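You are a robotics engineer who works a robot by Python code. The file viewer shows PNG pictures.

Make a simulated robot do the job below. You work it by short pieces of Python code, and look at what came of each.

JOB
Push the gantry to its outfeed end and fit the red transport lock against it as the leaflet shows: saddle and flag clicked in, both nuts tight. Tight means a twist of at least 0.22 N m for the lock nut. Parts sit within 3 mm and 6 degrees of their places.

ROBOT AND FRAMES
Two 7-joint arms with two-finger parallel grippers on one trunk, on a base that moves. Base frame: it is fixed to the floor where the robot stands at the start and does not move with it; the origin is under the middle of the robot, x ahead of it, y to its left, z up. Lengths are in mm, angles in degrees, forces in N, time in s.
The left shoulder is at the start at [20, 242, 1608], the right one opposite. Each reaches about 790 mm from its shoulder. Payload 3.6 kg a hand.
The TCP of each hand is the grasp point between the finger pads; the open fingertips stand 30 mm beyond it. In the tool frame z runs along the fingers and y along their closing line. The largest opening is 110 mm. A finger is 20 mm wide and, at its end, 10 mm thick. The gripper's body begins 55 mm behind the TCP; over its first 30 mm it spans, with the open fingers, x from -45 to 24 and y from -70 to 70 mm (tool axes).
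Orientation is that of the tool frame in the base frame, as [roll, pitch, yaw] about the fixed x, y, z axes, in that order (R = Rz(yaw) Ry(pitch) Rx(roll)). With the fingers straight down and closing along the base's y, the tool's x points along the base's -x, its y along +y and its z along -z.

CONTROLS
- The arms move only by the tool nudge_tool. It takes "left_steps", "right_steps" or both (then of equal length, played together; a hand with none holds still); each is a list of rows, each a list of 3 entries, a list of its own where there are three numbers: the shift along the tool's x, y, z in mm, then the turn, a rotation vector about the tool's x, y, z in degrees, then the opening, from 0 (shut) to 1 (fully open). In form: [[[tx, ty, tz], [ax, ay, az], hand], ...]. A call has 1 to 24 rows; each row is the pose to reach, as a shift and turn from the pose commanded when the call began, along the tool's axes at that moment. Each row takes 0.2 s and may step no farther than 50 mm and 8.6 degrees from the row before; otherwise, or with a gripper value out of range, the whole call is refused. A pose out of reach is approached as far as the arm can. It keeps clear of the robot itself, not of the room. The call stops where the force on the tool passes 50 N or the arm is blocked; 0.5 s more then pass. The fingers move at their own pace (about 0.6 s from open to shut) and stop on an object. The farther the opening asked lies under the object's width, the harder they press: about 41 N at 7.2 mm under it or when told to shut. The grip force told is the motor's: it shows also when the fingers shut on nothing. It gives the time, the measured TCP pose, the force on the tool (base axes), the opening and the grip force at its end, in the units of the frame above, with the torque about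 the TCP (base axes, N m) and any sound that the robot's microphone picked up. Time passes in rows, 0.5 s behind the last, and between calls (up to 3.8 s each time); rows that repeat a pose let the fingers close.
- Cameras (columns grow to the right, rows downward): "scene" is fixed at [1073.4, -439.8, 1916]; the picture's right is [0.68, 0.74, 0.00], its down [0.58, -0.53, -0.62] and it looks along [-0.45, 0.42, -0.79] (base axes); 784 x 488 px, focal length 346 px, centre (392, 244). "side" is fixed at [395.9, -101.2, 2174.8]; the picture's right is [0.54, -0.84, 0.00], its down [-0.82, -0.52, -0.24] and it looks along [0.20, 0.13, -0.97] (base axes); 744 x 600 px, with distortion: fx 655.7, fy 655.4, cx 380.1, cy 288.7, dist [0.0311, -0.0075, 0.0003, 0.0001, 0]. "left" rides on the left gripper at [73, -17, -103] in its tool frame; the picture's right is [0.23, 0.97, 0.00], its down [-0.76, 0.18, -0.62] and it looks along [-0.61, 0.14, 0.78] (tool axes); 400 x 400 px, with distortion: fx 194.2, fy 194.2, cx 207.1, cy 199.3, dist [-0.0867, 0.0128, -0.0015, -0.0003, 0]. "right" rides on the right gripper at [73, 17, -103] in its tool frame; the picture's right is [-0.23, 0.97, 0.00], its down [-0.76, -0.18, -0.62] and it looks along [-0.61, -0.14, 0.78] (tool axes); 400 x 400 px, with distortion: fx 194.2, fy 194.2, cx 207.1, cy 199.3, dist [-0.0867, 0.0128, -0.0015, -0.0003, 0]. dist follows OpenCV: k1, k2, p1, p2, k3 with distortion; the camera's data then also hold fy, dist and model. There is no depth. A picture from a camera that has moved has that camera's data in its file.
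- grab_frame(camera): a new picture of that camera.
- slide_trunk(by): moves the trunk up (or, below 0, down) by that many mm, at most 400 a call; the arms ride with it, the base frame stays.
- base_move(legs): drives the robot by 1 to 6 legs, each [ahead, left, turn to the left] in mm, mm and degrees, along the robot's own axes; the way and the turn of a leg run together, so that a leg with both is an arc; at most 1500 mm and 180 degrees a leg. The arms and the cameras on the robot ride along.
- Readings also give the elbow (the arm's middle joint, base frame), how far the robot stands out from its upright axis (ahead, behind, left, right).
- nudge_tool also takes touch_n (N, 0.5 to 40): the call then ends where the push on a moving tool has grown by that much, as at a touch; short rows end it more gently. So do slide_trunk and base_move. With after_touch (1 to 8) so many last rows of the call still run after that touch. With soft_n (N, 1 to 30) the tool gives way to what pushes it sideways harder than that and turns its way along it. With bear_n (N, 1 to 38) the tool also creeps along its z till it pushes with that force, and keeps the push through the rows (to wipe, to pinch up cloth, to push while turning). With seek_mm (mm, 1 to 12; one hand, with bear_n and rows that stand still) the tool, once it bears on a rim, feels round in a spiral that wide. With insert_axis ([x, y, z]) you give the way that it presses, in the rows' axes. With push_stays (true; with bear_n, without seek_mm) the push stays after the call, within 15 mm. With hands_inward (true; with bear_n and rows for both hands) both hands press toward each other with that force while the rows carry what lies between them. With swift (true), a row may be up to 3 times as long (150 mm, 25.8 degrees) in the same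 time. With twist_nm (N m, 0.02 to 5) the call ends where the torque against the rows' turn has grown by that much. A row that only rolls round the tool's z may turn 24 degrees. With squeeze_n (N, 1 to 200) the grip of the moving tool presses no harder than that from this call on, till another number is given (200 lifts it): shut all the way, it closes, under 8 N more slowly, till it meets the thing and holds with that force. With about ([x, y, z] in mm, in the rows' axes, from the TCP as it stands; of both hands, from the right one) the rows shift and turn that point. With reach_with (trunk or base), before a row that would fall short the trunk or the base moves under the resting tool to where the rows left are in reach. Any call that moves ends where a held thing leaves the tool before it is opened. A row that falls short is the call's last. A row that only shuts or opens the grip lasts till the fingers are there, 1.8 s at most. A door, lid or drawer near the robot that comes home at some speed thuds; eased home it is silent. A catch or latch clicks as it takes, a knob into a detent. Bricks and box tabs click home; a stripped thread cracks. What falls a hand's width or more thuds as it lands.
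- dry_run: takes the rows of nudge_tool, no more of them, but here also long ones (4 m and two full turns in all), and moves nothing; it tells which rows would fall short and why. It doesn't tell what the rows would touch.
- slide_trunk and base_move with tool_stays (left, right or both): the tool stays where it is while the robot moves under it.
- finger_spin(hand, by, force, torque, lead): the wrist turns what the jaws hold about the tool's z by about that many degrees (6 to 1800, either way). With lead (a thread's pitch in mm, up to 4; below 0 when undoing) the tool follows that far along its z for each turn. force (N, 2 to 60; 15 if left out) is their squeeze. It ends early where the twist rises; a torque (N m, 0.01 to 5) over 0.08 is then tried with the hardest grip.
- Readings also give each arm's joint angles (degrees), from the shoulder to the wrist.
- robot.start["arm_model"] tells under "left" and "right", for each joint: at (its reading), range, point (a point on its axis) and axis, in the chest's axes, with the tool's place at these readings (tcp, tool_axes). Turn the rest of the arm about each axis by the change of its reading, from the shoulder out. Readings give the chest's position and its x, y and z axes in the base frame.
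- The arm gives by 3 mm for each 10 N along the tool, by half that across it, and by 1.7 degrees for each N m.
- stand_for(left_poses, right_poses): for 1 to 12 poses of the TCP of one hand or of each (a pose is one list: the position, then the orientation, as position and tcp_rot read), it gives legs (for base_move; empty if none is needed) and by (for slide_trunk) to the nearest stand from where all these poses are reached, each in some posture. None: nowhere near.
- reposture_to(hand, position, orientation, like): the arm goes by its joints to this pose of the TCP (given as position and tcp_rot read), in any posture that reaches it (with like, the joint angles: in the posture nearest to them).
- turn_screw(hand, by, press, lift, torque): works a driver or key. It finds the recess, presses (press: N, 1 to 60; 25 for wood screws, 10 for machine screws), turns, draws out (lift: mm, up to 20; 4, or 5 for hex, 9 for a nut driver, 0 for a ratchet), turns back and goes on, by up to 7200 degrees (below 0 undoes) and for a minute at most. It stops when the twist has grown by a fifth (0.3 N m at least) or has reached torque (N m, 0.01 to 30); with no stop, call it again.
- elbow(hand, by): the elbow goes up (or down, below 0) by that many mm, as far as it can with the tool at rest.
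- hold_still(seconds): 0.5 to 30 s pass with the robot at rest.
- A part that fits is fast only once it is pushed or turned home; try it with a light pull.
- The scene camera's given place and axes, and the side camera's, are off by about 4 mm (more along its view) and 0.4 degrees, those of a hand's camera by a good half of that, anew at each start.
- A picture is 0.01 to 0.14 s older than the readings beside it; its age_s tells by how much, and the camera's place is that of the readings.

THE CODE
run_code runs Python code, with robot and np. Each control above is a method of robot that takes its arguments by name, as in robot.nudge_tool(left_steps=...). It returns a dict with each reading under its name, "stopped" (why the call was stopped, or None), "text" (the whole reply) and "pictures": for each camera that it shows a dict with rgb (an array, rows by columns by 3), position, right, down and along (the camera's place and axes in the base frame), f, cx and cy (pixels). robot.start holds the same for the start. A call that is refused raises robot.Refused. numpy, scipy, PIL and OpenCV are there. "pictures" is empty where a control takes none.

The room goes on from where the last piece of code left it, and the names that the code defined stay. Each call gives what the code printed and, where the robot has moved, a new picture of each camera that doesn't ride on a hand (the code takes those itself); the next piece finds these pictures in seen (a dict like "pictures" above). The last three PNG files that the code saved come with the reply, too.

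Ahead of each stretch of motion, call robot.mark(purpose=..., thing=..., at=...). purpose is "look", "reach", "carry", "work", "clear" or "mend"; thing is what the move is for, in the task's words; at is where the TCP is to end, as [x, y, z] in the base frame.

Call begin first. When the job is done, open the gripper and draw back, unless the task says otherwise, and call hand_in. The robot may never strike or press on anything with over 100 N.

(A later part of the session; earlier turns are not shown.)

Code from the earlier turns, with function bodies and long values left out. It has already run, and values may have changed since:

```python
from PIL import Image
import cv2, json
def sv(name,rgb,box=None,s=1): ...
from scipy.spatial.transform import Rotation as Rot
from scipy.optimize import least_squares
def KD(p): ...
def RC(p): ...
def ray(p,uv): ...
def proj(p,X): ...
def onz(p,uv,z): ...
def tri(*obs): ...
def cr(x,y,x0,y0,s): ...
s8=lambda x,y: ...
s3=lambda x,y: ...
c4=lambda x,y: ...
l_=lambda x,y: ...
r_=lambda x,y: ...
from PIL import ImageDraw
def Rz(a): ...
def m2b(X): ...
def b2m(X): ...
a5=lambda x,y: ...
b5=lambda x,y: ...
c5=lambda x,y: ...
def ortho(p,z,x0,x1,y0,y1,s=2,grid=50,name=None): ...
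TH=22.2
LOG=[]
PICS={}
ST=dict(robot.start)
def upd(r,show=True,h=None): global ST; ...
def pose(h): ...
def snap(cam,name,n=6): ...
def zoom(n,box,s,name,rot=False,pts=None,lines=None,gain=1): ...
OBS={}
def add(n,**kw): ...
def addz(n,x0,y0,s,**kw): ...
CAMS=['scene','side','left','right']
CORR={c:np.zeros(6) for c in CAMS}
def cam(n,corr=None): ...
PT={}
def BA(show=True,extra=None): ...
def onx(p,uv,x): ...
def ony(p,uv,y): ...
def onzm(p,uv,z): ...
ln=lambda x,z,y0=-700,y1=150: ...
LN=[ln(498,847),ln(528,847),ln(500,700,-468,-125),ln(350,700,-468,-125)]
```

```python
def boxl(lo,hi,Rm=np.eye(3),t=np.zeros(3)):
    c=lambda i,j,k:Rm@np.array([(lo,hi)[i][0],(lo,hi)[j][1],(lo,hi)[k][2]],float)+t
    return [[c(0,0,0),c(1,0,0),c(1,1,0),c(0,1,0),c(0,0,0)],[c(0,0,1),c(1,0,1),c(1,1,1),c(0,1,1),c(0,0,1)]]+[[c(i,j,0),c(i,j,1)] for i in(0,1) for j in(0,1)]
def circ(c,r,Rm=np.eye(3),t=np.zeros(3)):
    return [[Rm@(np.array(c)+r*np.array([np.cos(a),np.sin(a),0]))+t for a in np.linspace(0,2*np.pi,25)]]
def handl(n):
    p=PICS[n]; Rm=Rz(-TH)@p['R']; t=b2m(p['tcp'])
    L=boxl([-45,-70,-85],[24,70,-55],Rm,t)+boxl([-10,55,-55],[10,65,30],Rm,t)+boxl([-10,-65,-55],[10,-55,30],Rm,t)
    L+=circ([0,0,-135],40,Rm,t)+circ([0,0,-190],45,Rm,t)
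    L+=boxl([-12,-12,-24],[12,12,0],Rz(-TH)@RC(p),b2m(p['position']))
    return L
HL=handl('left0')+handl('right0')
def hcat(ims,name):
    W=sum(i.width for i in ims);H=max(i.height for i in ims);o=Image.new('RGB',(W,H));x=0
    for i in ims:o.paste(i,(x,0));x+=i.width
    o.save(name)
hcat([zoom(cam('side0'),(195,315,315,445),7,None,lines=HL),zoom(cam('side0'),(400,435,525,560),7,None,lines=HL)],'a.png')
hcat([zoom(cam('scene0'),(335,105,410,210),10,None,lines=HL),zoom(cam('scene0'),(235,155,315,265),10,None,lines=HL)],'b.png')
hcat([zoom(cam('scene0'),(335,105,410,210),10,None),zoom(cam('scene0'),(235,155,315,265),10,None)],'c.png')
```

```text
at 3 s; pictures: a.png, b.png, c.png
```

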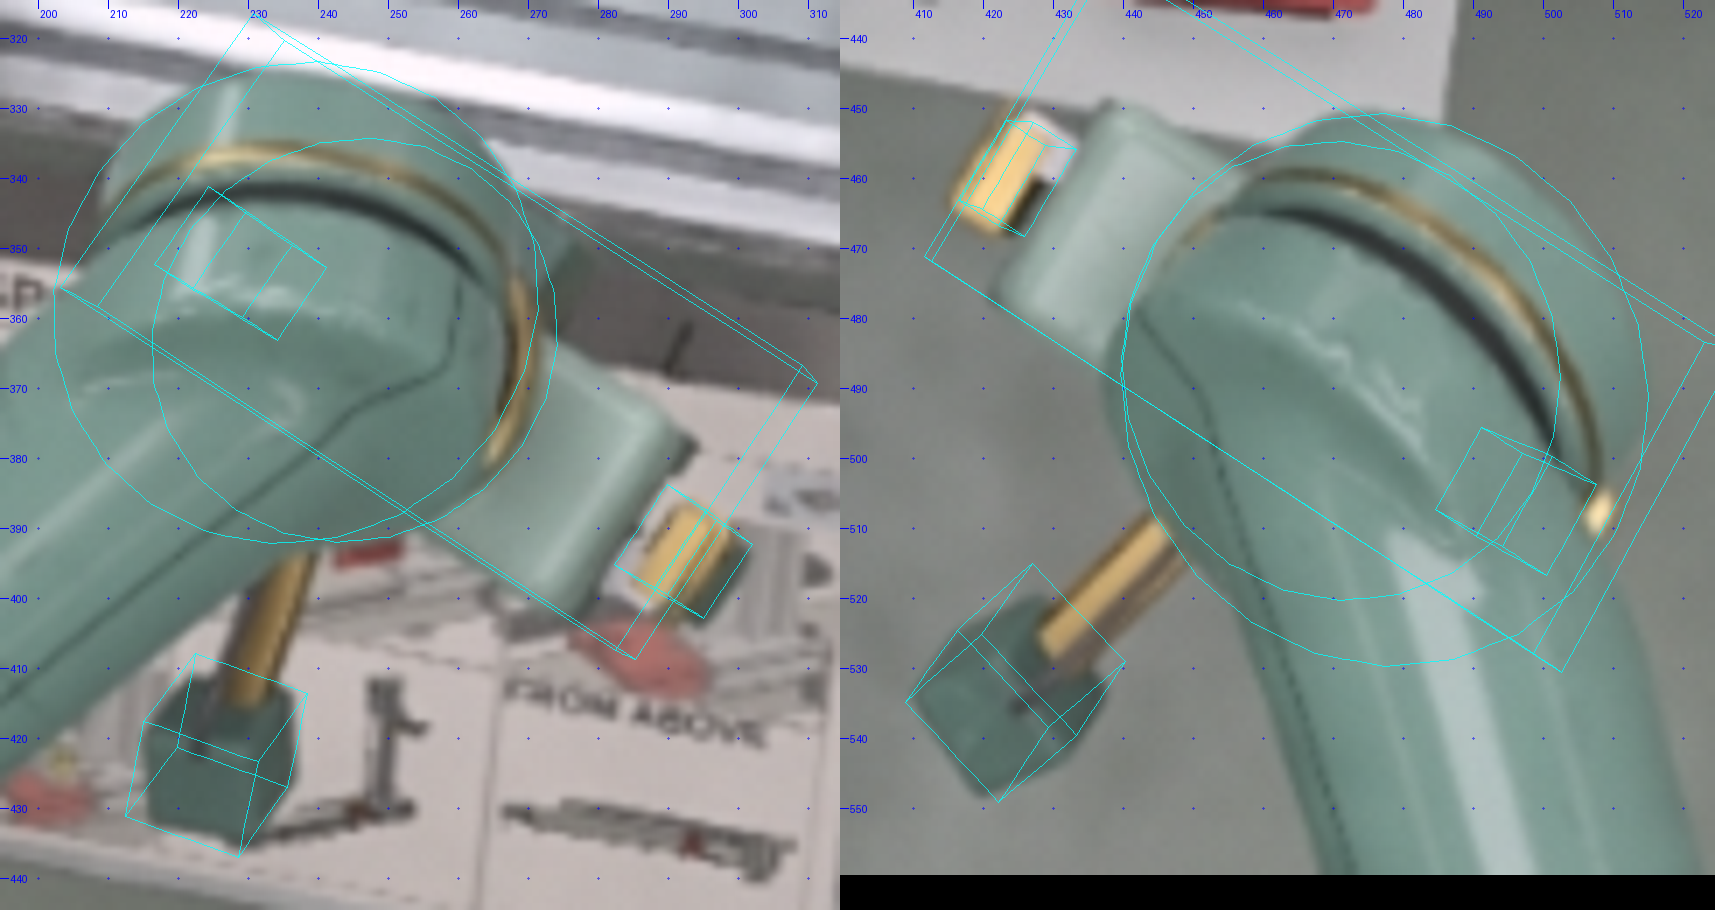

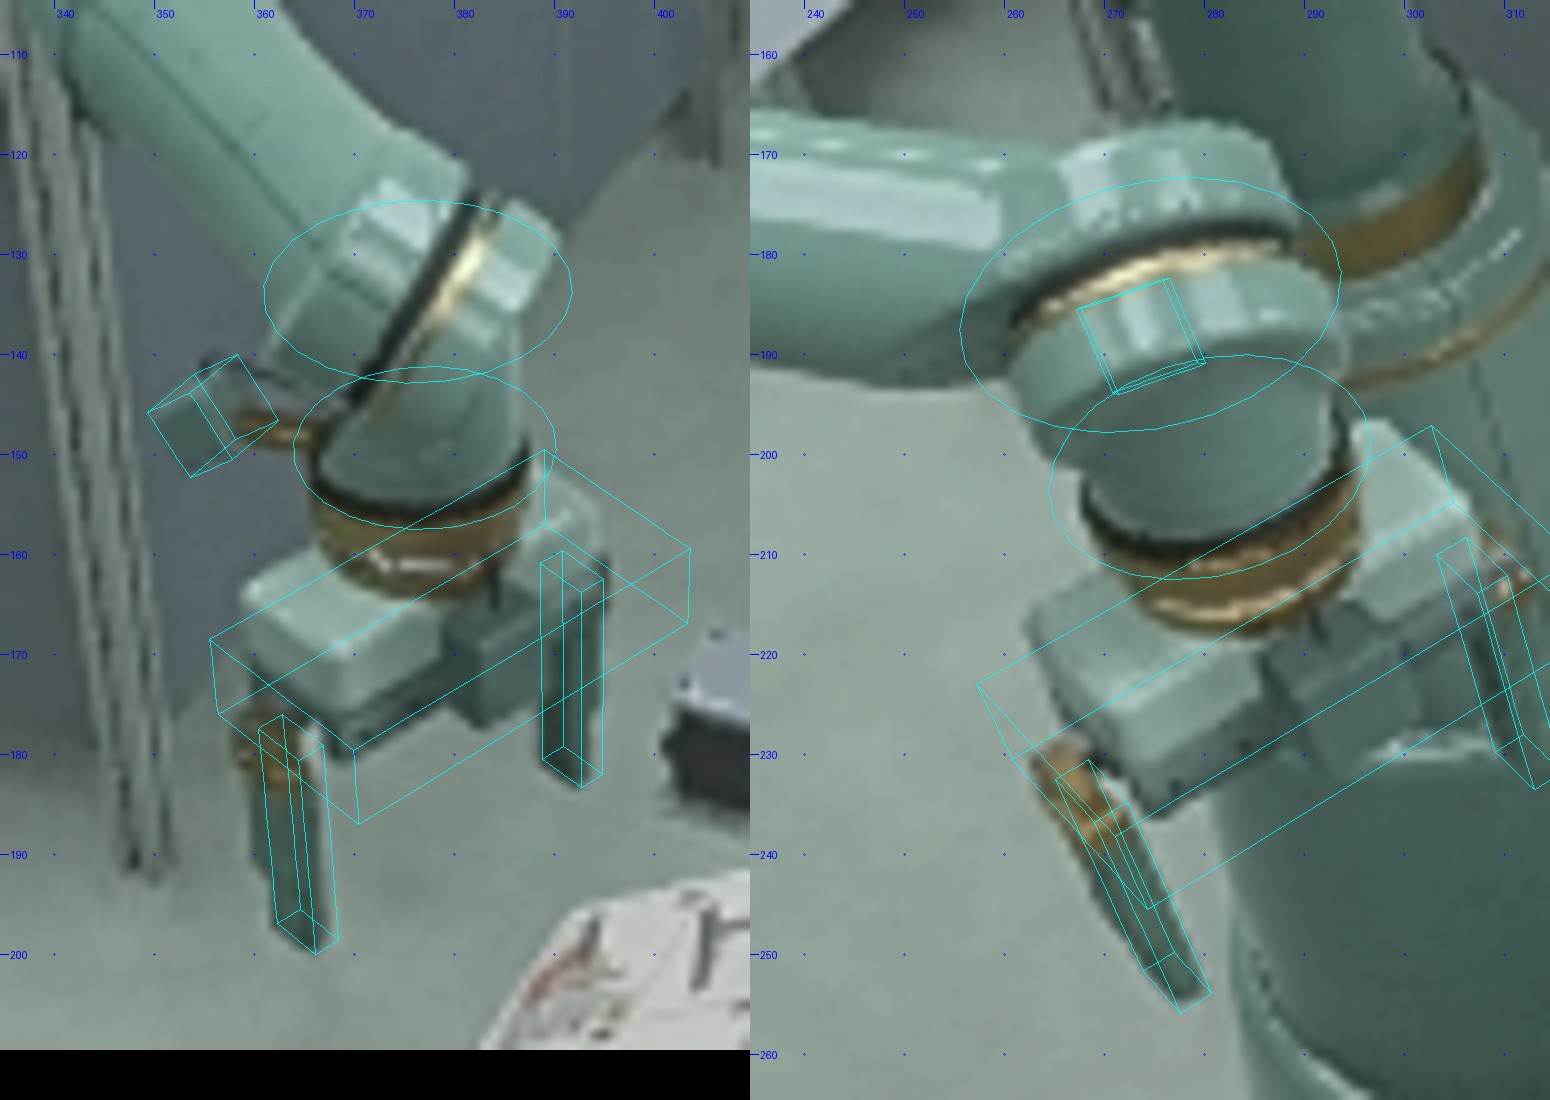

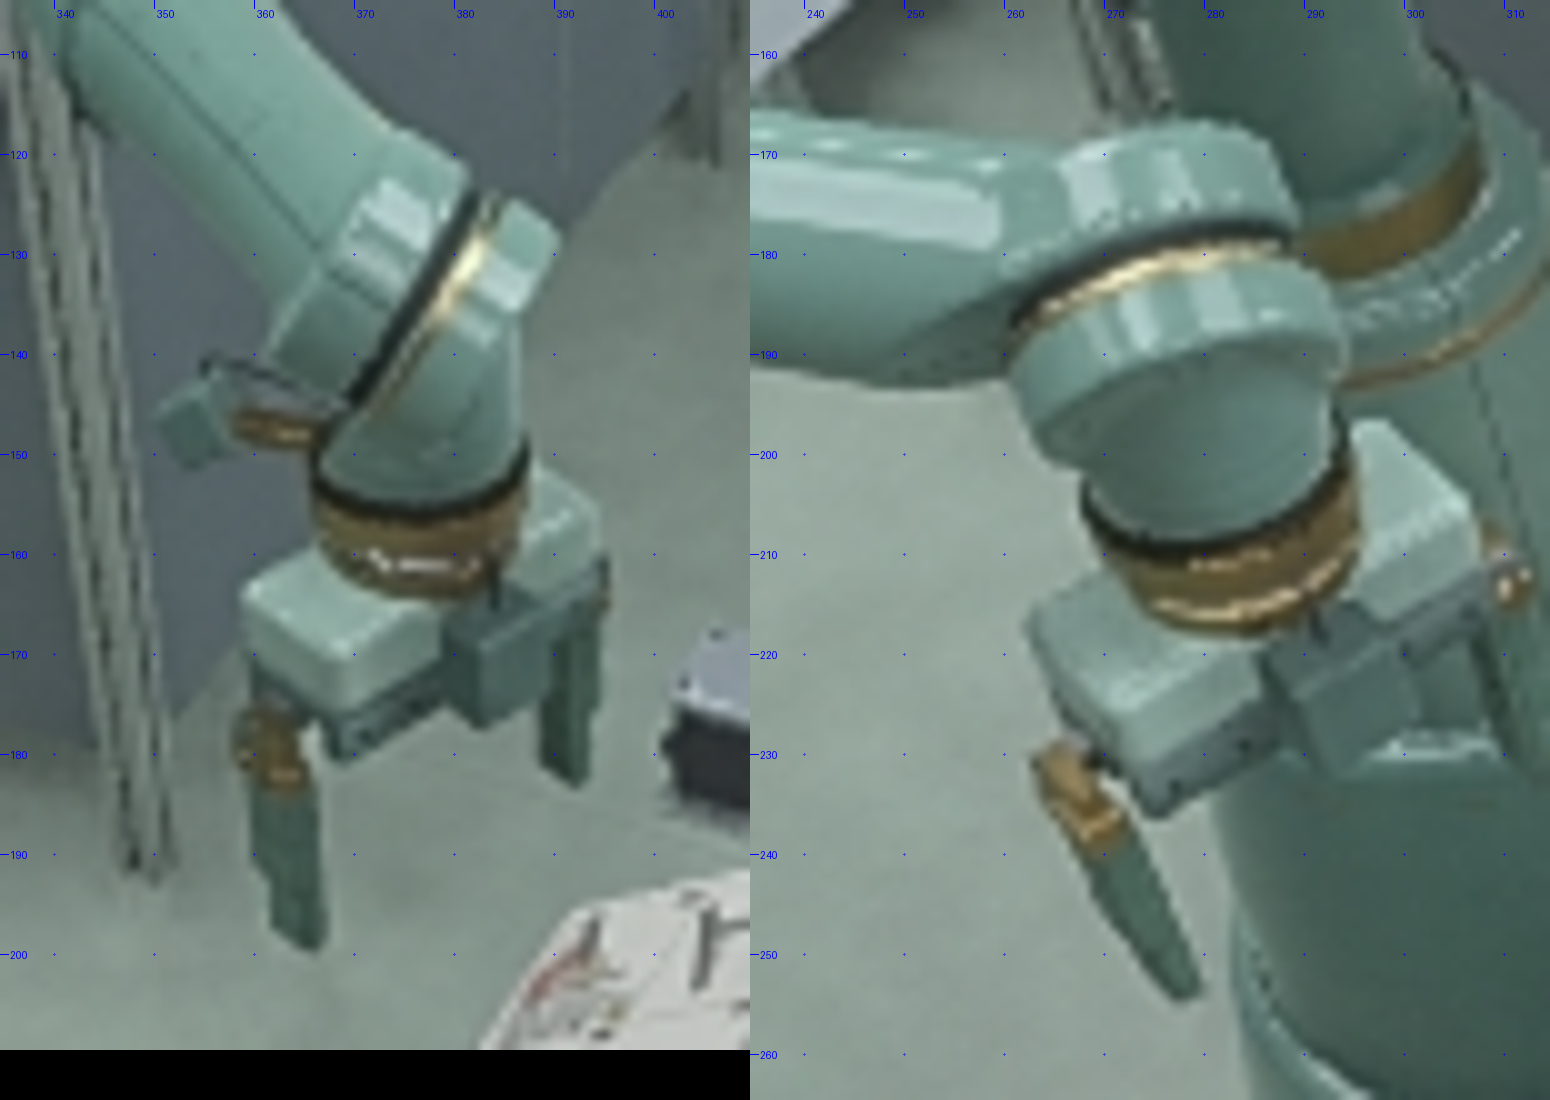

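```python
AM=robot.start['arm_model']
def fk(h,q):
    m=AM[h]; Rm=np.eye(3); t=np.zeros(3); pts=[]; ax=[]
    for i in range(7):
        p=np.array(m['point'][i]); a=np.array(m['axis'][i]); a=a/np.linalg.norm(a)
        pts.append(Rm@p+t); ax.append(Rm@a)
        Ri=cv2.Rodrigues(a*np.radians(q[i]-m['at'][i]))[0]
        t=t+Rm@(p-Ri@p); Rm=Rm@Ri
    return Rm@np.array(m['tcp'])+t,Rm@np.array(m['tool_axes']).T,np.array(pts),np.array(ax)
def ik(h,p,Rm,q0,it=60):
    q=np.array(q0,float); rg=np.array(AM[h]['range'])
    for k in range(it):
        t,Rr,pts,ax=fk(h,q); e=np.r_[p-t,200*cv2.Rodrigues(Rm@Rr.T)[0].ravel()]
        if np.linalg.norm(e)<.3: break
        J=np.vstack([np.cross(ax,t-pts).T,200*ax.T])
        dq=np.degrees(J.T@np.linalg.solve(J@J.T+100*np.eye(6),e))
        blk=((q<=rg[:,0]+1e-6)&(dq<0))|((q>=rg[:,1]-1e-6)&(dq>0))
        if blk.any():
            J[:,blk]=0; dq=np.degrees(J.T@np.linalg.solve(J@J.T+100*np.eye(6),e))
        dq*=min(1,10/np.abs(dq).max()); q=np.clip(q+dq,rg[:,0],rg[:,1])
    return q,np.linalg.norm(e)
def ori(phi,lean=0,side=0):
    # machine axes; phi: heading of the tool's x (camera side); lean>0: hand leans over to its camera side
    R0=Rz(phi)@np.diag([1.,-1,-1])
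    return R0@Rot.from_euler('y',-lean,degrees=True).as_matrix()@Rot.from_euler('x',side,degrees=True).as_matrix()
print(ori(180,30))
def mpose(h):
    p,Rm=pose(h); return b2m(p),Rz(-TH)@Rm
def interp(a,b,n):
    rv=Rot.from_matrix(b[1]@a[1].T).as_rotvec()
    return [(np.array(a[0])+(np.array(b[0])-a[0])*s,Rot.from_rotvec(rv*s).as_matrix()@a[1]) for s in np.arange(1,n+1)/n]
KEY=[('prepush',[630,70,940],ori(170,45)),('pushend',[630,-510,940],ori(170,45)),('up',[430,-392,900],ori(185,-8)),('saddle',[431,-392,742],ori(185,-8)),('up',[430,-392,980],ori(185,-8)),('splace',[650,-470,897],ori(270,-8)),
('up',[600,-400,980],ori(180,0)),('up',[450,-300,950],ori(90,0)),('plate',[448,-274,750],ori(16,-6)),('up',[450,-300,950],ori(16,0)),('pplace',[650,-485,930],ori(90,-6)),('up',[450,-300,950],ori(150,0)),('nut',[460,-190,742],ori(180,25)),('up',[450,-300,950],ori(150,25)),('nplace',[674,-485,940],ori(135,25)),('nplace',[674,-485,940],ori(45,25)),('nspin',[674,-485,940],ori(135,0)),('nspin',[674,-485,940],ori(45,0)),('up',[450,-300,950],ori(150,0)),
('flag',[395,-160,735],ori(180,35)),('up',[450,-300,950],ori(180,35)),('r',[500,-350,980],ori(180,45)@Rz(90)),('fplace',[635,-440,950],ori(0,-55))]
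def test(bx,by,hd,cz=1408):
    Rc=Rz(hd)@Rot.from_euler('y',1.2,degrees=True).as_matrix(); c=np.array([bx,by,cz])+Rz(hd)@[10,2,0]
    q=ST['left_joint angles']; cur=mpose('left')
    for s in np.linspace(0,1,10):
        Rs=Rz(-TH+(hd+TH)*s); cs=np.array([bx*s,by*s,cz])+Rs@[10,2,0]; q,e=ik('left',Rs.T@(cur[0]-cs),Rs.T@cur[1],q)
    print('stay',q.round(),round(e))
    for n,p,Rm in KEY:
        em=0
        for pp,RR in interp(cur,(p,Rm),8):
            q,e=ik('left',Rc.T@(pp-c),Rc.T@RR,q); em=max(em,e)
        cur=(np.array(p,float),Rm); print(n,q.round(),round(em),'elbow',(Rc@fk('left',q)[2][3]+c).round())
test(110,-470,-32)
test(110,-470,-32,1340)
```

```text
[[-0.87  0.    0.5 ]
 [ 0.    1.   -0.  ]
 [-0.5   0.   -0.87]]
stay [-56.  21.  40. 107.  71. -83.   4.] 0
prepush [-24.  32.  56.  59.  97. -55. -51.] 0 elbow [ 282.  -72. 1173.]
pushend [  1. -23.  15.  93. -17. -49.  24.] 0 elbow [ 228. -392. 1118.]
up [ -12.  -23.   21.  111.   27. -121.   52.] 0 elbow [ 171. -353. 1118.]
saddle [ -6.  -8.  13.  69.  20. -80.  47.] 0 elbow [ 237. -302. 1096.]
up [ -11.  -23.   17.  126.   44. -149.   72.] 0 elbow [ 173. -357. 1118.]
splace [  26.  -11.   32.   68.   18. -101.  128.] 0 elbow [ 369. -396. 1137.]
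up [  12.   -5.   19.  100.   44. -139.   65.] 0 elbow [ 324. -340. 1106.]
up [ -29.   21.    4.  126.   60. -117.  -10.] 0 elbow [ 224. -119. 1141.]
plate [-16.  33. -29.  80.  32. -57. -88.] 0 elbow [ 303. -117. 1142.]
up [-25.  51. -17. 126.  63. -96. -65.] 0 elbow [ 337.  -44. 1214.]
pplace [  29.   14.  -21.   67.   56. -115.   -7.] 0 elbow [ 439. -309. 1150.]
up [ -28.   13.    9.  126.   58. -121.   44.] 0 elbow [ 203. -150. 1129.]
nut [-29.   9.  14.  74.  16. -28.  26.] 0 elbow [ 185. -164. 1127.]
up [-45.  17.   7. 130.  33. -69.  28.] 0 elbow [ 150.  -95. 1181.]
nplace [ 13.  17. -10.  84.  45. -81.  17.] 0 elbow [ 388. -251. 1121.]
nplace [  38.   22.  -23.   48.   88. -104.  -73.] 0 elbow [ 488. -291. 1189.]
nspin [  32.   20.  -25.   66.   63. -107.   34.] 0 elbow [ 461. -292. 1165.]
nspin [  36.   26.  -38.   66.   71. -101.  -52.] 0 elbow [ 481. -275. 1182.]
up [ -27.   46.  -12.  126.   63. -100.   66.] 0 elbow [ 315.  -51. 1199.]
flag [-35.   4.  17.  68. -35.  -1.  59.] 0 elbow [ 141. -169. 1141.]
up [-45.   7.   1. 129.  -1. -65.  62.] 0 elbow [ 111. -138. 1173.]
r [-28.  34. -25. 127.  -4. -87.  14.] 0 elbow [ 263.  -84. 1163.]
fplace [ 17.  39. -59.  97.   3. -89. -55.] 0 elbow [ 428. -174. 1162.]
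stay [ -42.    7.   60.  118.   80. -120.    5.] 0
prepush [-14.  25.  77.  74.  81. -82. -35.] 0 elbow [ 294. -113. 1076.]
pushend [  1. -23.  10. 105. -11. -65.  26.] 0 elbow [ 225. -393. 1050.]
up [ -12.  -23.   17.  124.   41. -144.   68.] 0 elbow [ 171. -355. 1050.]
saddle [-13.  -4.   6.  90.  32. -99.  60.] 0 elbow [ 213. -271. 1031.]
up [ -13.  -23.   11.  137.   55. -164.   85.] 26 elbow [ 165. -355. 1052.]
splace [  24.   -8.   23.   82.   34. -122.  144.] 21 elbow [ 368. -384. 1063.]
up [  20.  -14.   27.  109.   51. -164.   72.] 0 elbow [ 333. -397. 1058.]
up [ -17.  -10.   25.  137.   68. -158.  -16.] 0 elbow [ 181. -275. 1038.]
plate [-27.  28. -11.  99.  35. -75. -94.] 0 elbow [ 249. -102. 1081.]
up [ -29.   37.    2.  137.   78. -125.  -62.] 0 elbow [ 283.  -66. 1111.]
pplace [  29.   15.  -18.   80.   68. -136.    6.] 0 elbow [ 444. -305. 1084.]
up [ -24.   10.   14.  137.   78. -150.   61.] 0 elbow [ 206. -172. 1051.]
nut [-36.   4.  21.  95.  23. -43.  24.] 0 elbow [ 141. -163. 1076.]
up [-45.  13.  15. 143.  43. -86.  29.] 0 elbow [ 134. -108. 1111.]
nplace [ 14.  17.  -5.  96.  51. -99.  24.] 0 elbow [ 391. -257. 1054.]
nplace [  36.   25.  -17.   64.   96. -120.  -56.] 0 elbow [ 486. -273. 1119.]
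nspin [  33.   22.  -23.   78.   74. -125.   47.] 0 elbow [ 470. -282. 1103.]
nspin [  36.   27.  -32.   78.   79. -119.  -41.] 0 elbow [ 486. -265. 1119.]
up [ -28.   53.   -6.  137.   76. -110.   77.] 0 elbow [ 340.  -33. 1161.]
flag [-48.  10.  10.  90. -21. -16.  63.] 0 elbow [ 113. -117. 1118.]
up [-47.   7.   3. 143.   7. -78.  62.] 0 elbow [ 106. -132. 1113.]
r [ -27.   37.  -22.  141.    7. -102.   14.] 0 elbow [ 276.  -75. 1102.]
fplace [  20.   44.  -58.  111.   14. -101.  -55.] 0 elbow [ 447. -158. 1116.]
at 3 s; pictures: none, as the robot has not moved
```

```python
OFF={'left':[],'right':[]};RCT={'left':[],'right':[]}
def note_off(p):
    OFF[p['cam']].append(p['R'].T@(p['position']-p['tcp'])); RCT[p['cam']].append(p['R'].T@RC(p))
for n in ['left0','L1','right0','R1']: note_off(PICS[n])
NOM={'left':np.array([73,-17,-103.]),'right':np.array([73,17,-103.])}
def tcp_of(p):
    h=p['cam']; off=np.clip(np.mean(OFF[h],0),NOM[h]-.5,NOM[h]+.5); Rm=RC(p)@Rot.from_matrix(RCT[h]).mean().as_matrix().T
    return b2m(p['position']-Rm@off),Rz(-TH)@Rm
_last={}
def cur(h='left'):
    p=snap(h,'_',1)
    if _last.get(h)!=len(LOG): note_off(p); _last[h]=len(LOG)
    return tcp_of(p)
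_last={'left':len(LOG),'right':len(LOG)}
OPEN={'left':1.,'right':1.}
def desc(Rm):
    e=Rot.from_matrix(Rm@np.diag([1.,-1,-1])).as_euler('ZYX',degrees=True); return np.array([e[0]%360,e[1],e[2]])
def plan(wps,h='left',v=38,w=7,start=None,n=None,smooth=.12,hold=0):
    # wps: (pos,R or None,opening or None); returns poses with eased speed and rounded corners
    p0,R0=start or cur(h); ps=[p0];Rs=[R0];os=[OPEN[h]]
    for p,Rm,o in wps: ps.append(np.array(p,float)); Rs.append(Rs[-1] if Rm is None else Rm); os.append(os[-1] if o is None else o)
    d=[max(np.linalg.norm(ps[i+1]-ps[i])/v,np.degrees(Rot.from_matrix(Rs[i+1]@Rs[i].T).magnitude())/w,1e-3) for i in range(len(wps))]
    T=np.r_[0,np.cumsum(d)]; N=n or int(min(24-hold,max(2,np.ceil(T[-1]+2))))
    from scipy.spatial.transform import Slerp
    sl=Slerp(T,Rot.from_matrix(Rs)); k=np.arange(N); sp=np.minimum(1,np.minimum(k+1,N-k)/2.5); s=np.cumsum(sp)/sp.sum()*T[-1]; s=np.minimum(s,T[-1])
    out=[]
    for x in s:
        hw=min(smooth*10,x,T[-1]-x); xs=np.clip(np.linspace(x-hw,x+hw,9),0,T[-1])
        out.append((np.array([np.interp(xs,T,np.array(ps)[:,j]).mean() for j in range(3)]),sl(xs).mean().as_matrix(),float(np.interp(x,T,os))))
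    return (p0,R0),out
def rows_of(st,out):
    p0,R0=st
    return [[(R0.T@(p-p0)).tolist(),Rot.from_matrix(R0.T@Rm).as_rotvec(degrees=True).tolist(),float(np.clip(o,0,1))] for p,Rm,o in out]
def rep(r,h='left'):
    upd(r,False); p,Rm=cur(h)
    known=tuple(k+':' for k in robot.start)
    print('t',r['clock'],'stopped',r['stopped'],'| pos',p.round(1),'phi/lean/side',desc(Rm).round(1),'F',b2m(r[h+'_contact_force']).round(1),'M',b2m(r[h+'_moment']).round(2),'w',r[h+'_gripper_width'],r[h+'_gripper_force'],'q',r[h+'_joint angles'],'elbow',b2m(r[h+'_elbow']).round())
    ex=[l for l in r['text'].split('\n') if not l.startswith(known)]
    if ex: print('   ',' | '.join(ex))
    return r
def go(wps,h='left',v=38,w=7,n=None,smooth=.12,hold=0,dry=False,**kw):
    st,out=plan(wps,h,v,w,None,n,smooth,hold); out=out+[out[-1]]*hold; rows=rows_of(st,out)
    if dry: print(robot.dry_run(**{h+'_steps':rows})['text']); return out
    r=robot.nudge_tool(**{h+'_steps':rows},**kw); OPEN[h]=rows[-1][2]; return rep(r,h)
def mark(purpose,thing,at): robot.mark(purpose=purpose,thing=thing,at=[round(float(x),1) for x in m2b(at)])
print(cur(),desc(ori(170,55,3)))
W=[([515,70,950],ori(165,55),1)]
go(W,dry=True)
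mark('reach','gantry',W[-1][0])
go(W)
snap('left','L2');Image.fromarray(PICS['L2']['rgb']).crop((0,0,400,260)).rotate(180).resize((1600,1040),Image.BICUBIC).save('l.png')
```

```text
(array([409.93, -37.65, 926.26]), array([[-0.93,  0.38,  0.  ],
       [ 0.38,  0.93,  0.  ],
       [-0.  ,  0.  , -1.  ]])) [170.  55.   3.]
every row is in reach
t 5.4 stopped None | pos [516.5  70.7 949. ] phi/lean/side [165.2  55.    0.2] F [-0.4 -0.9 -0.2] M [-0.01  0.    0.02] w 110.2 0.0 q [-3.8, 19.9, -20.2, 97.1, -8.4, -46.7, 60.0] elbow [ 153.  303. 1110.]
    left joints allow a turn about the tool's z of: [340.0, -70.0]
at 5 s; pictures: scene, side, l.png
```

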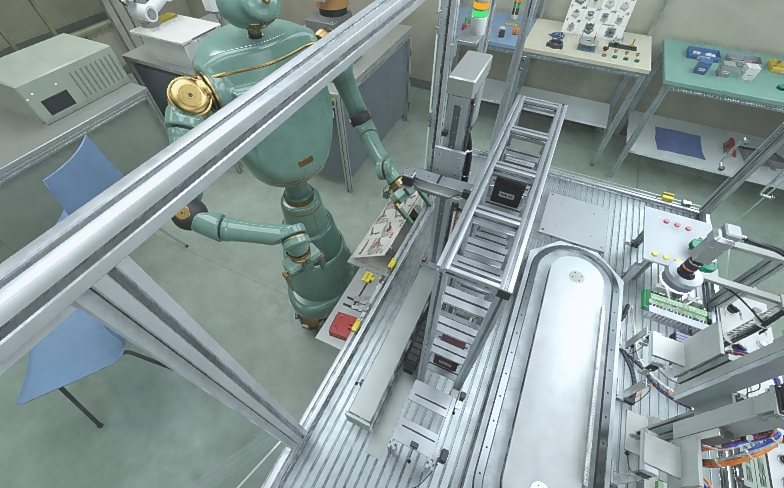

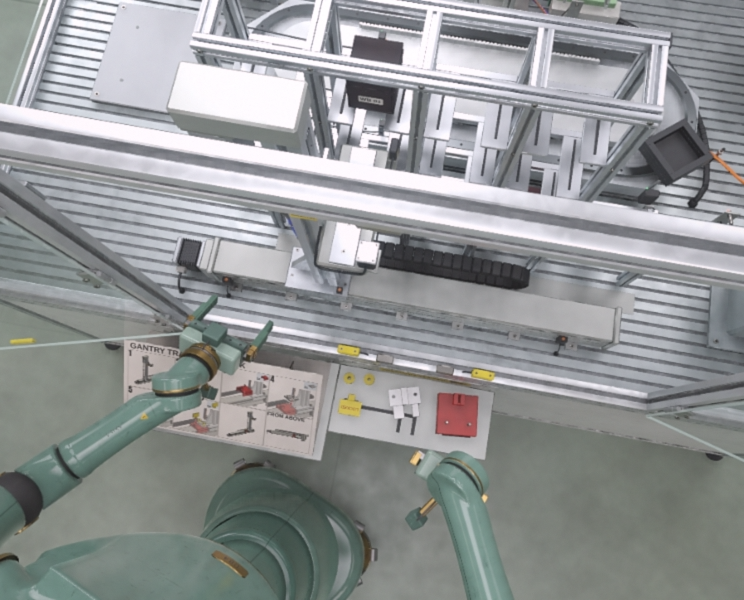

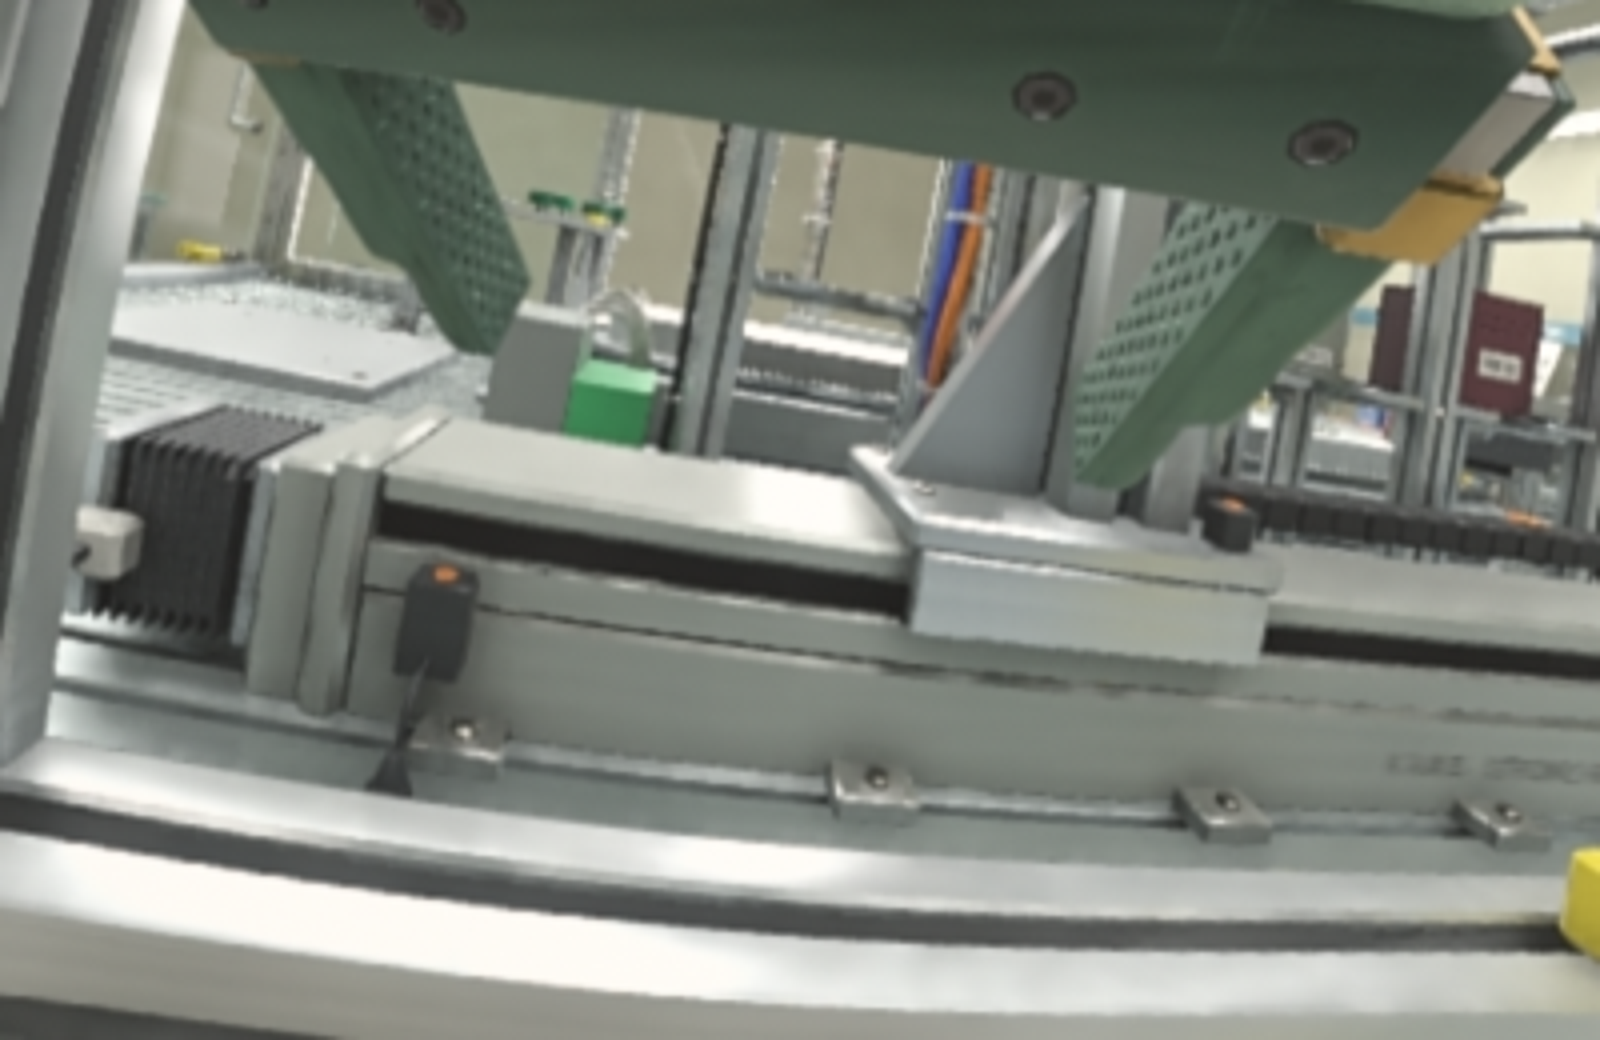

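```python
def r4(x,y,H=260,s=4): return (399-((x+.5)/s-.5),H-1-((y+.5)/s-.5))
add('L2',ft1=r4(877,776),ft2=r4(1227,800),ft3=r4(1507,813),led=r4(1232,504),led0=r4(445,574),ph1=r4(922,487),pl_fl=r4(918,527),pl_bl=r4(851,447),led2=r4(1524,520))
addz('side0',150,30,5,led0=(381,1247),ft3=(1256,1433),pl_fl=(675,1281),pl_bl=(722,1084))
BA(show=['ft1','ft2','ft3','led','led0','led2','ph1','pl_fl','pl_bl','nut1','stud1','stud2','endf','endb'])
c=cam('L2')
zt=PT['pl_fl'][2]
for n,uv in dict(gus_toe=(893,472),gus_heel=(1043,497),col_fl=(1063,511),col_f2=(1112,520),col_f3=(1188,533),pl_fr=(1280,563)).items(): print(n,onzm(c,r4(*uv),zt))
for n,uv in dict(gus_top=(1082,203)).items(): print(n,onx(c,r4(*uv),655))
for n,uv in dict(cab=(945,215),cab2=(920,380)).items(): print(n,onx(c,r4(*uv),700),onx(c,r4(*uv),720))
for n,uv in dict(plb=(917,545),side=(910,630)).items(): print(n,onx(c,r4(*uv),PT['pl_fl'][0]))
for n,uv in dict(a=(700,520),b=(700,548),c=(700,585),d=(700,640)).items(): print(n,onx(c,r4(*uv),616))
zoom(cam('L2'),(70,90,210,230),10,'a.png',rot=True);zoom(cam('left0'),(175,180,260,245),14,'b.png');zoom(cam('S1'),(265,205,365,305),12,'c.png');
```

```text
scene [-0.32 -0.65  7.51  0.08 -0.24  0.14]
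side [-0.16  3.22  7.08 -0.18  0.01  0.21]
left [ 1.33  0.83 -3.63 -0.13 -0.07 -0.09]
right [-0.95  1.11 -5.75  0.02  0.21  0.03]
nut1 [ 464.9 -147.7  730.3] {'side0': 0.4, 'left0': 0.5, 'right0': 0.3, 'R1': 0.2, 'L1': 0.2}
stud1 [ 408.1 -369.8  765.8] {'side0': 0.5, 'scene0': 0.7, 'right0': 0.2, 'R1': 0.2, 'L1': 0.1}
stud2 [ 411.6 -416.8  768.5] {'side0': 0.3, 'scene0': 0.3, 'right0': 0.3, 'R1': 0.2}
led [ 615.5 -108.3  903.7] {'side0': 0.5, 'scene0': 0.4, 'left0': 0.4, 'right0': 0.2, 'L2': 0.1}
led2 [ 703.2 -539.8  918.3] {'side0': 55.6, 'scene0': 33.9, 'L2': 57.9}
endf [ 611.3 -666.   887.9] {'side0': 0.2, 'scene0': 0.4}
endb [ 681.9 -665.3  885.7] {'side0': 0.0, 'scene0': 0.0}
ph1 [633.6  -6.9 890.5] {'left0': 0.4, 'side0': 0.2, 'L2': 0.1}
ft1 [605.2   0.1 809.7] {'left0': 0.2, 'side0': 0.3, 'L2': 0.1}
ft2 [ 604.4 -119.7  810.1] {'left0': 0.2, 'right0': 0.3, 'side0': 0.2, 'L2': 0.0}
ft3 [ 602.7 -237.7  810.4] {'L2': 0.1, 'side0': 0.4}
led0 [609.5 133.2 849.6] {'L2': 0.1, 'side0': 0.1}
pl_fl [608.5   2.  884.4] {'L2': 0.3, 'side0': 0.7}
pl_bl [692.9   2.2 887.8] {'L2': 0.3, 'side0': 0.5}
gus_toe [676.18 -10.75 884.37]
gus_heel [672.81 -72.14 884.37]
col_fl [654.65 -70.95 884.37]
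col_f2 [651.6  -89.53 884.37]
col_f3 [ 647.84 -119.52  884.37]
pl_fr [ 622.62 -138.5   884.37]
gus_top [655.   -56.77 998.08]
cab [700.   -20.63 988.6 ] [720.   -27.6  991.18]
cab2 [700.   -22.96 918.7 ] [720.   -30.08 916.82]
plb [608.52   0.86 878.94]
side [608.52  -2.2  853.36]
a [616.    65.03 874.43]
b [616.    63.45 866.21]
c [616.    61.35 855.28]
d [616.    58.21 838.85]
at 5 s; pictures: a.png, b.png, c.png
```

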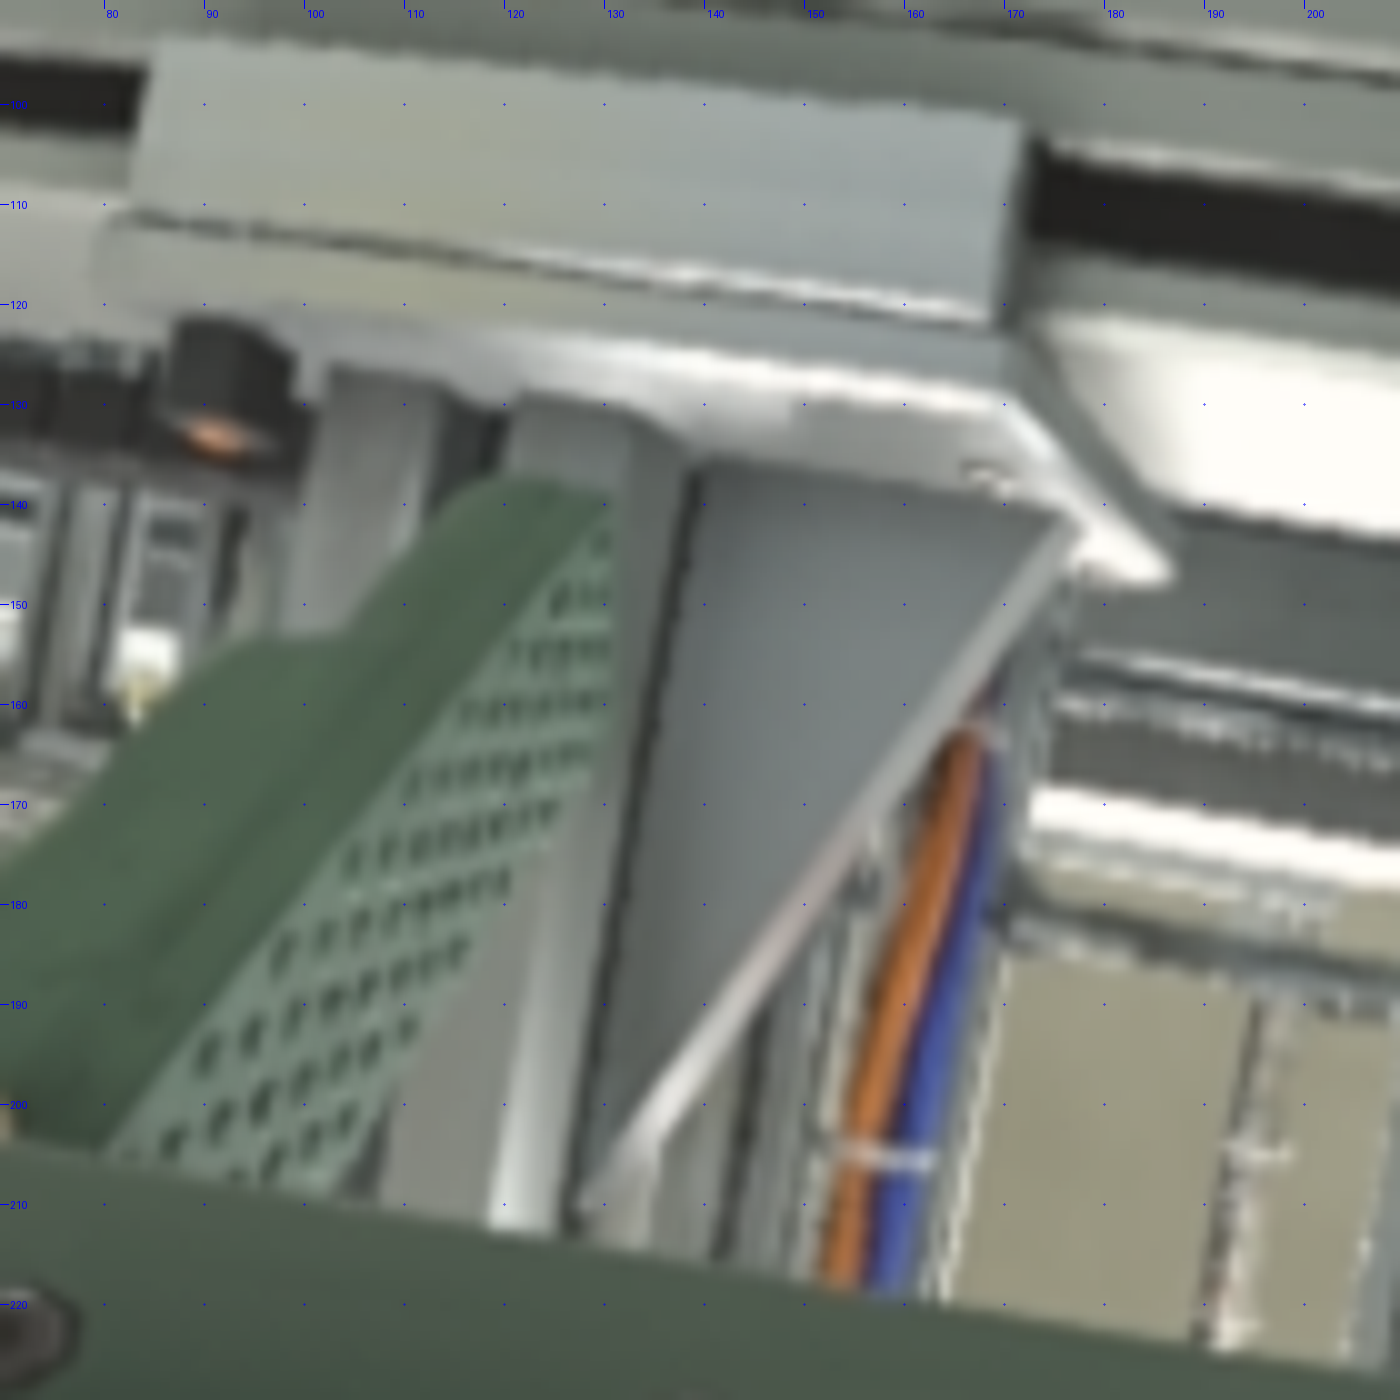

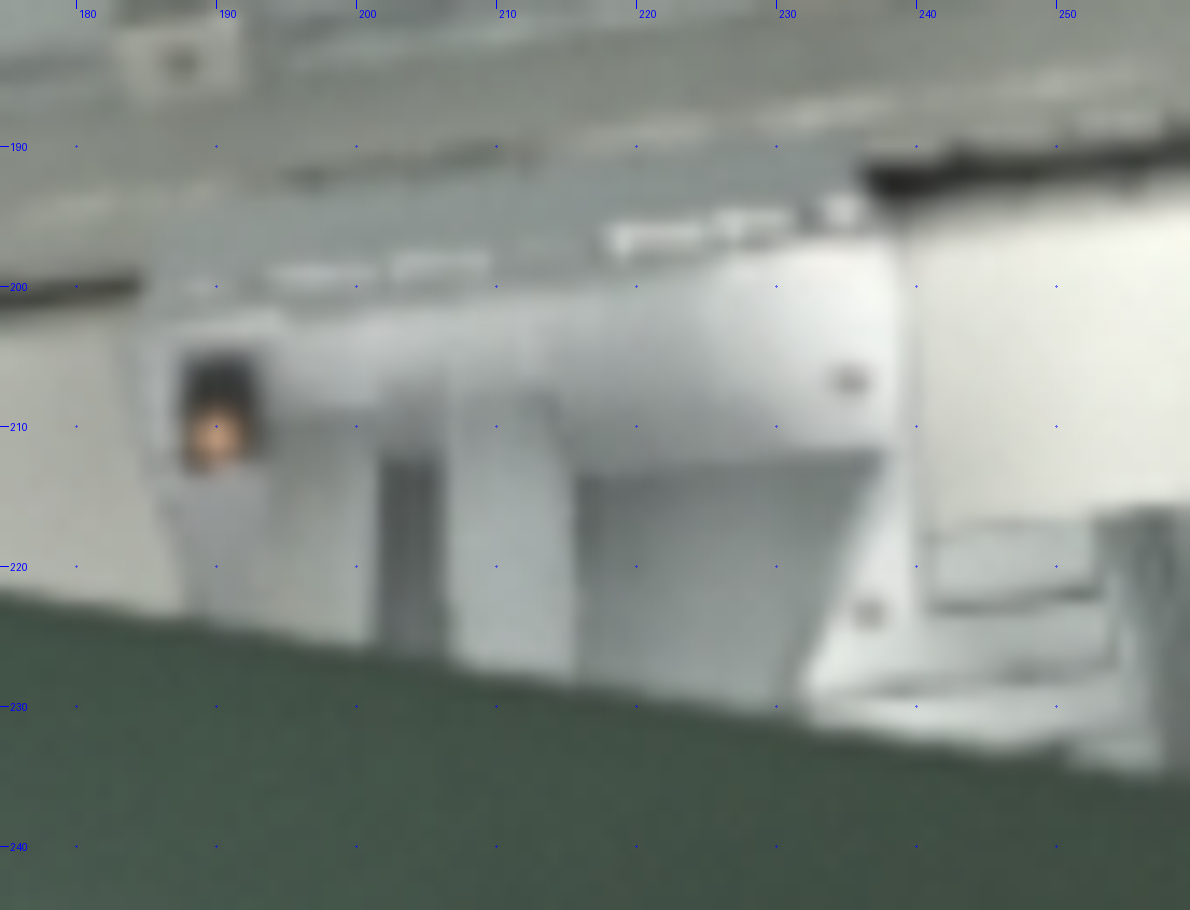

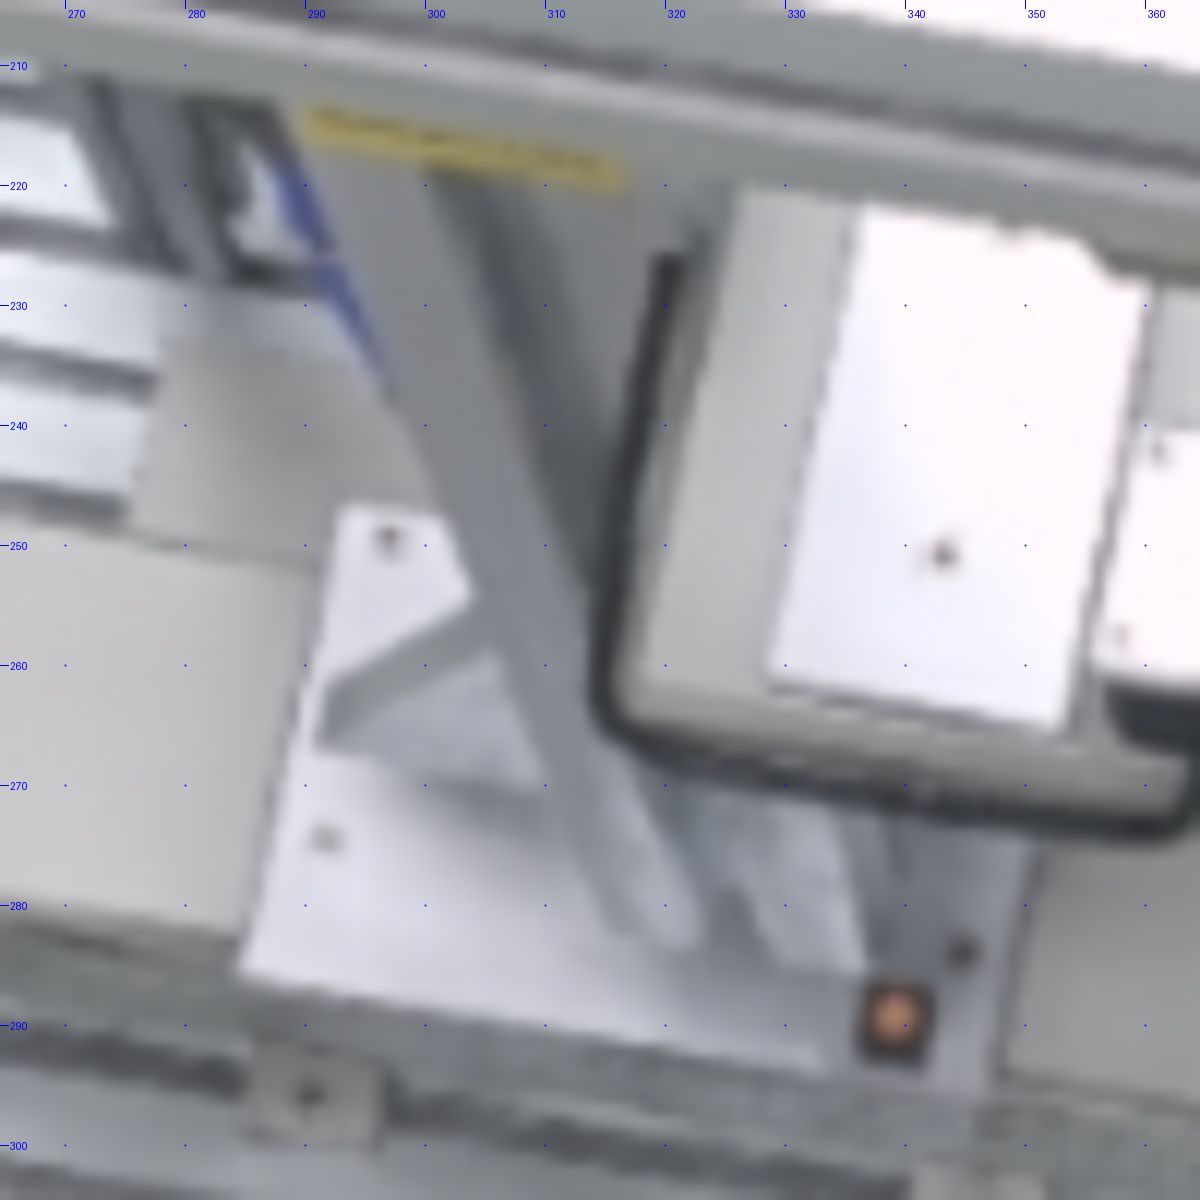

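```python
del OBS['led2']['L2']
addz('L2',70,90,10,ph1=(990,476),pl_fl=(1008,395),pl_bl=(1178,580),gus_toe=(1068,512),gus_heel=(698,460),pl_fr=(100,270),led=(217,436))
addz('left0',175,180,14,ph1=(850,381),ph2=(868,614),led=(216,438),ft1=(180,62),gus_toe=(888,450),gus_heel=(572,478),pl_fl=(895,238))
addz('side0',265,205,12,ph1=(325,839),ph2=(389,538),led=(893,1015),ft1=(311,1097),gus_toe=(315,748),gus_heel=(545,793),pl_fl=(236,971),pl_bl=(340,502),pl_fr=(990,1095))
BA(show=['ft1','ft2','ft3','led','led0','led2','ph1','ph2','pl_fl','pl_bl','pl_fr','gus_toe','gus_heel','nut1','stud1','stud2','endf','endb'])
p=PICS['L2']; t,Rm=tcp_of(p)
L=boxl([-10,55,-55],[10,65,30],Rm,t)+boxl([-10,-65,-55],[10,-55,30],Rm,t)
hcat([zoom(cam('L1'),(70,125,145,215),11,None,lines=boxl([-10,-65,-55],[10,-55,30],tcp_of(PICS['L1'])[1],tcp_of(PICS['L1'])[0]),gain=1.4),zoom(cam('L1'),(255,160,335,250),11,None,lines=boxl([-10,55,-55],[10,65,30],tcp_of(PICS['L1'])[1],tcp_of(PICS['L1'])[0]),gain=1.4)],'a.png')
hcat([zoom(cam('L2'),(70,125,145,215),11,None,gain=1.4),zoom(cam('L2'),(255,160,335,250),11,None,gain=1.4)],'b.png')
```

```text
scene [-1.32  0.65  6.63  0.05 -0.12  0.02]
side [ 1.12  4.61  7.89 -0.06 -0.05  0.2 ]
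left [ 1.36  0.68 -1.42 -0.15  0.08 -0.12]
right [-0.32  0.68 -4.   -0.02  0.28  0.09]
nut1 [ 466.7 -147.1  728.5] {'side0': 0.4, 'left0': 0.5, 'right0': 0.4, 'R1': 0.2, 'L1': 0.3}
stud1 [ 410.2 -369.5  763.3] {'side0': 0.6, 'scene0': 0.8, 'right0': 0.2, 'R1': 0.2, 'L1': 0.1}
stud2 [ 413.6 -416.8  765.8] {'side0': 0.4, 'scene0': 0.2, 'right0': 0.2, 'R1': 0.2}
led [ 617.9 -108.1  903.5] {'side0': 0.3, 'scene0': 0.3, 'left0': 0.4, 'right0': 0.5, 'L2': 0.1}
led2 [ 608.5 -567.2  853.2] {'side0': 0.1, 'scene0': 0.2}
endf [ 613.5 -666.5  884.2] {'side0': 0.2, 'scene0': 0.3}
endb [ 684.2 -665.8  882.1] {'side0': 0.1, 'scene0': 0.1}
ph1 [634.5  -6.5 890.1] {'left0': 0.1, 'side0': 0.0, 'L2': 0.1}
ft1 [607.6   0.2 809.7] {'left0': 46.5, 'side0': 0.5, 'L2': 0.1}
ft2 [ 606.  -118.6  810.5] {'left0': 0.3, 'right0': 0.8, 'side0': 0.1, 'L2': 0.3}
ft3 [ 605.  -236.8  810.8] {'L2': 0.1, 'side0': 0.1}
led0 [610.8 133.3 849.8] {'L2': 0.0, 'side0': 0.0}
pl_fl [609.7   3.4 886.1] {'L2': 0.1, 'side0': 0.5, 'left0': 0.3}
pl_bl [693.9   4.5 887.8] {'L2': 0.2, 'side0': 0.3}
gus_toe [650.6  -0.8 889.6] {'L2': 0.2, 'left0': 0.3, 'side0': 0.4}
gus_heel [648.1 -54.3 891. ] {'L2': 0.6, 'left0': 0.0, 'side0': 6.4}
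pl_fr [ 611.1 -124.6  885.6] {'L2': 0.2, 'side0': 0.3}
ph2 [687.5  -6.6 892.5] {'left0': 0.0, 'side0': 0.0}
at 5 s; pictures: a.png, b.png
```

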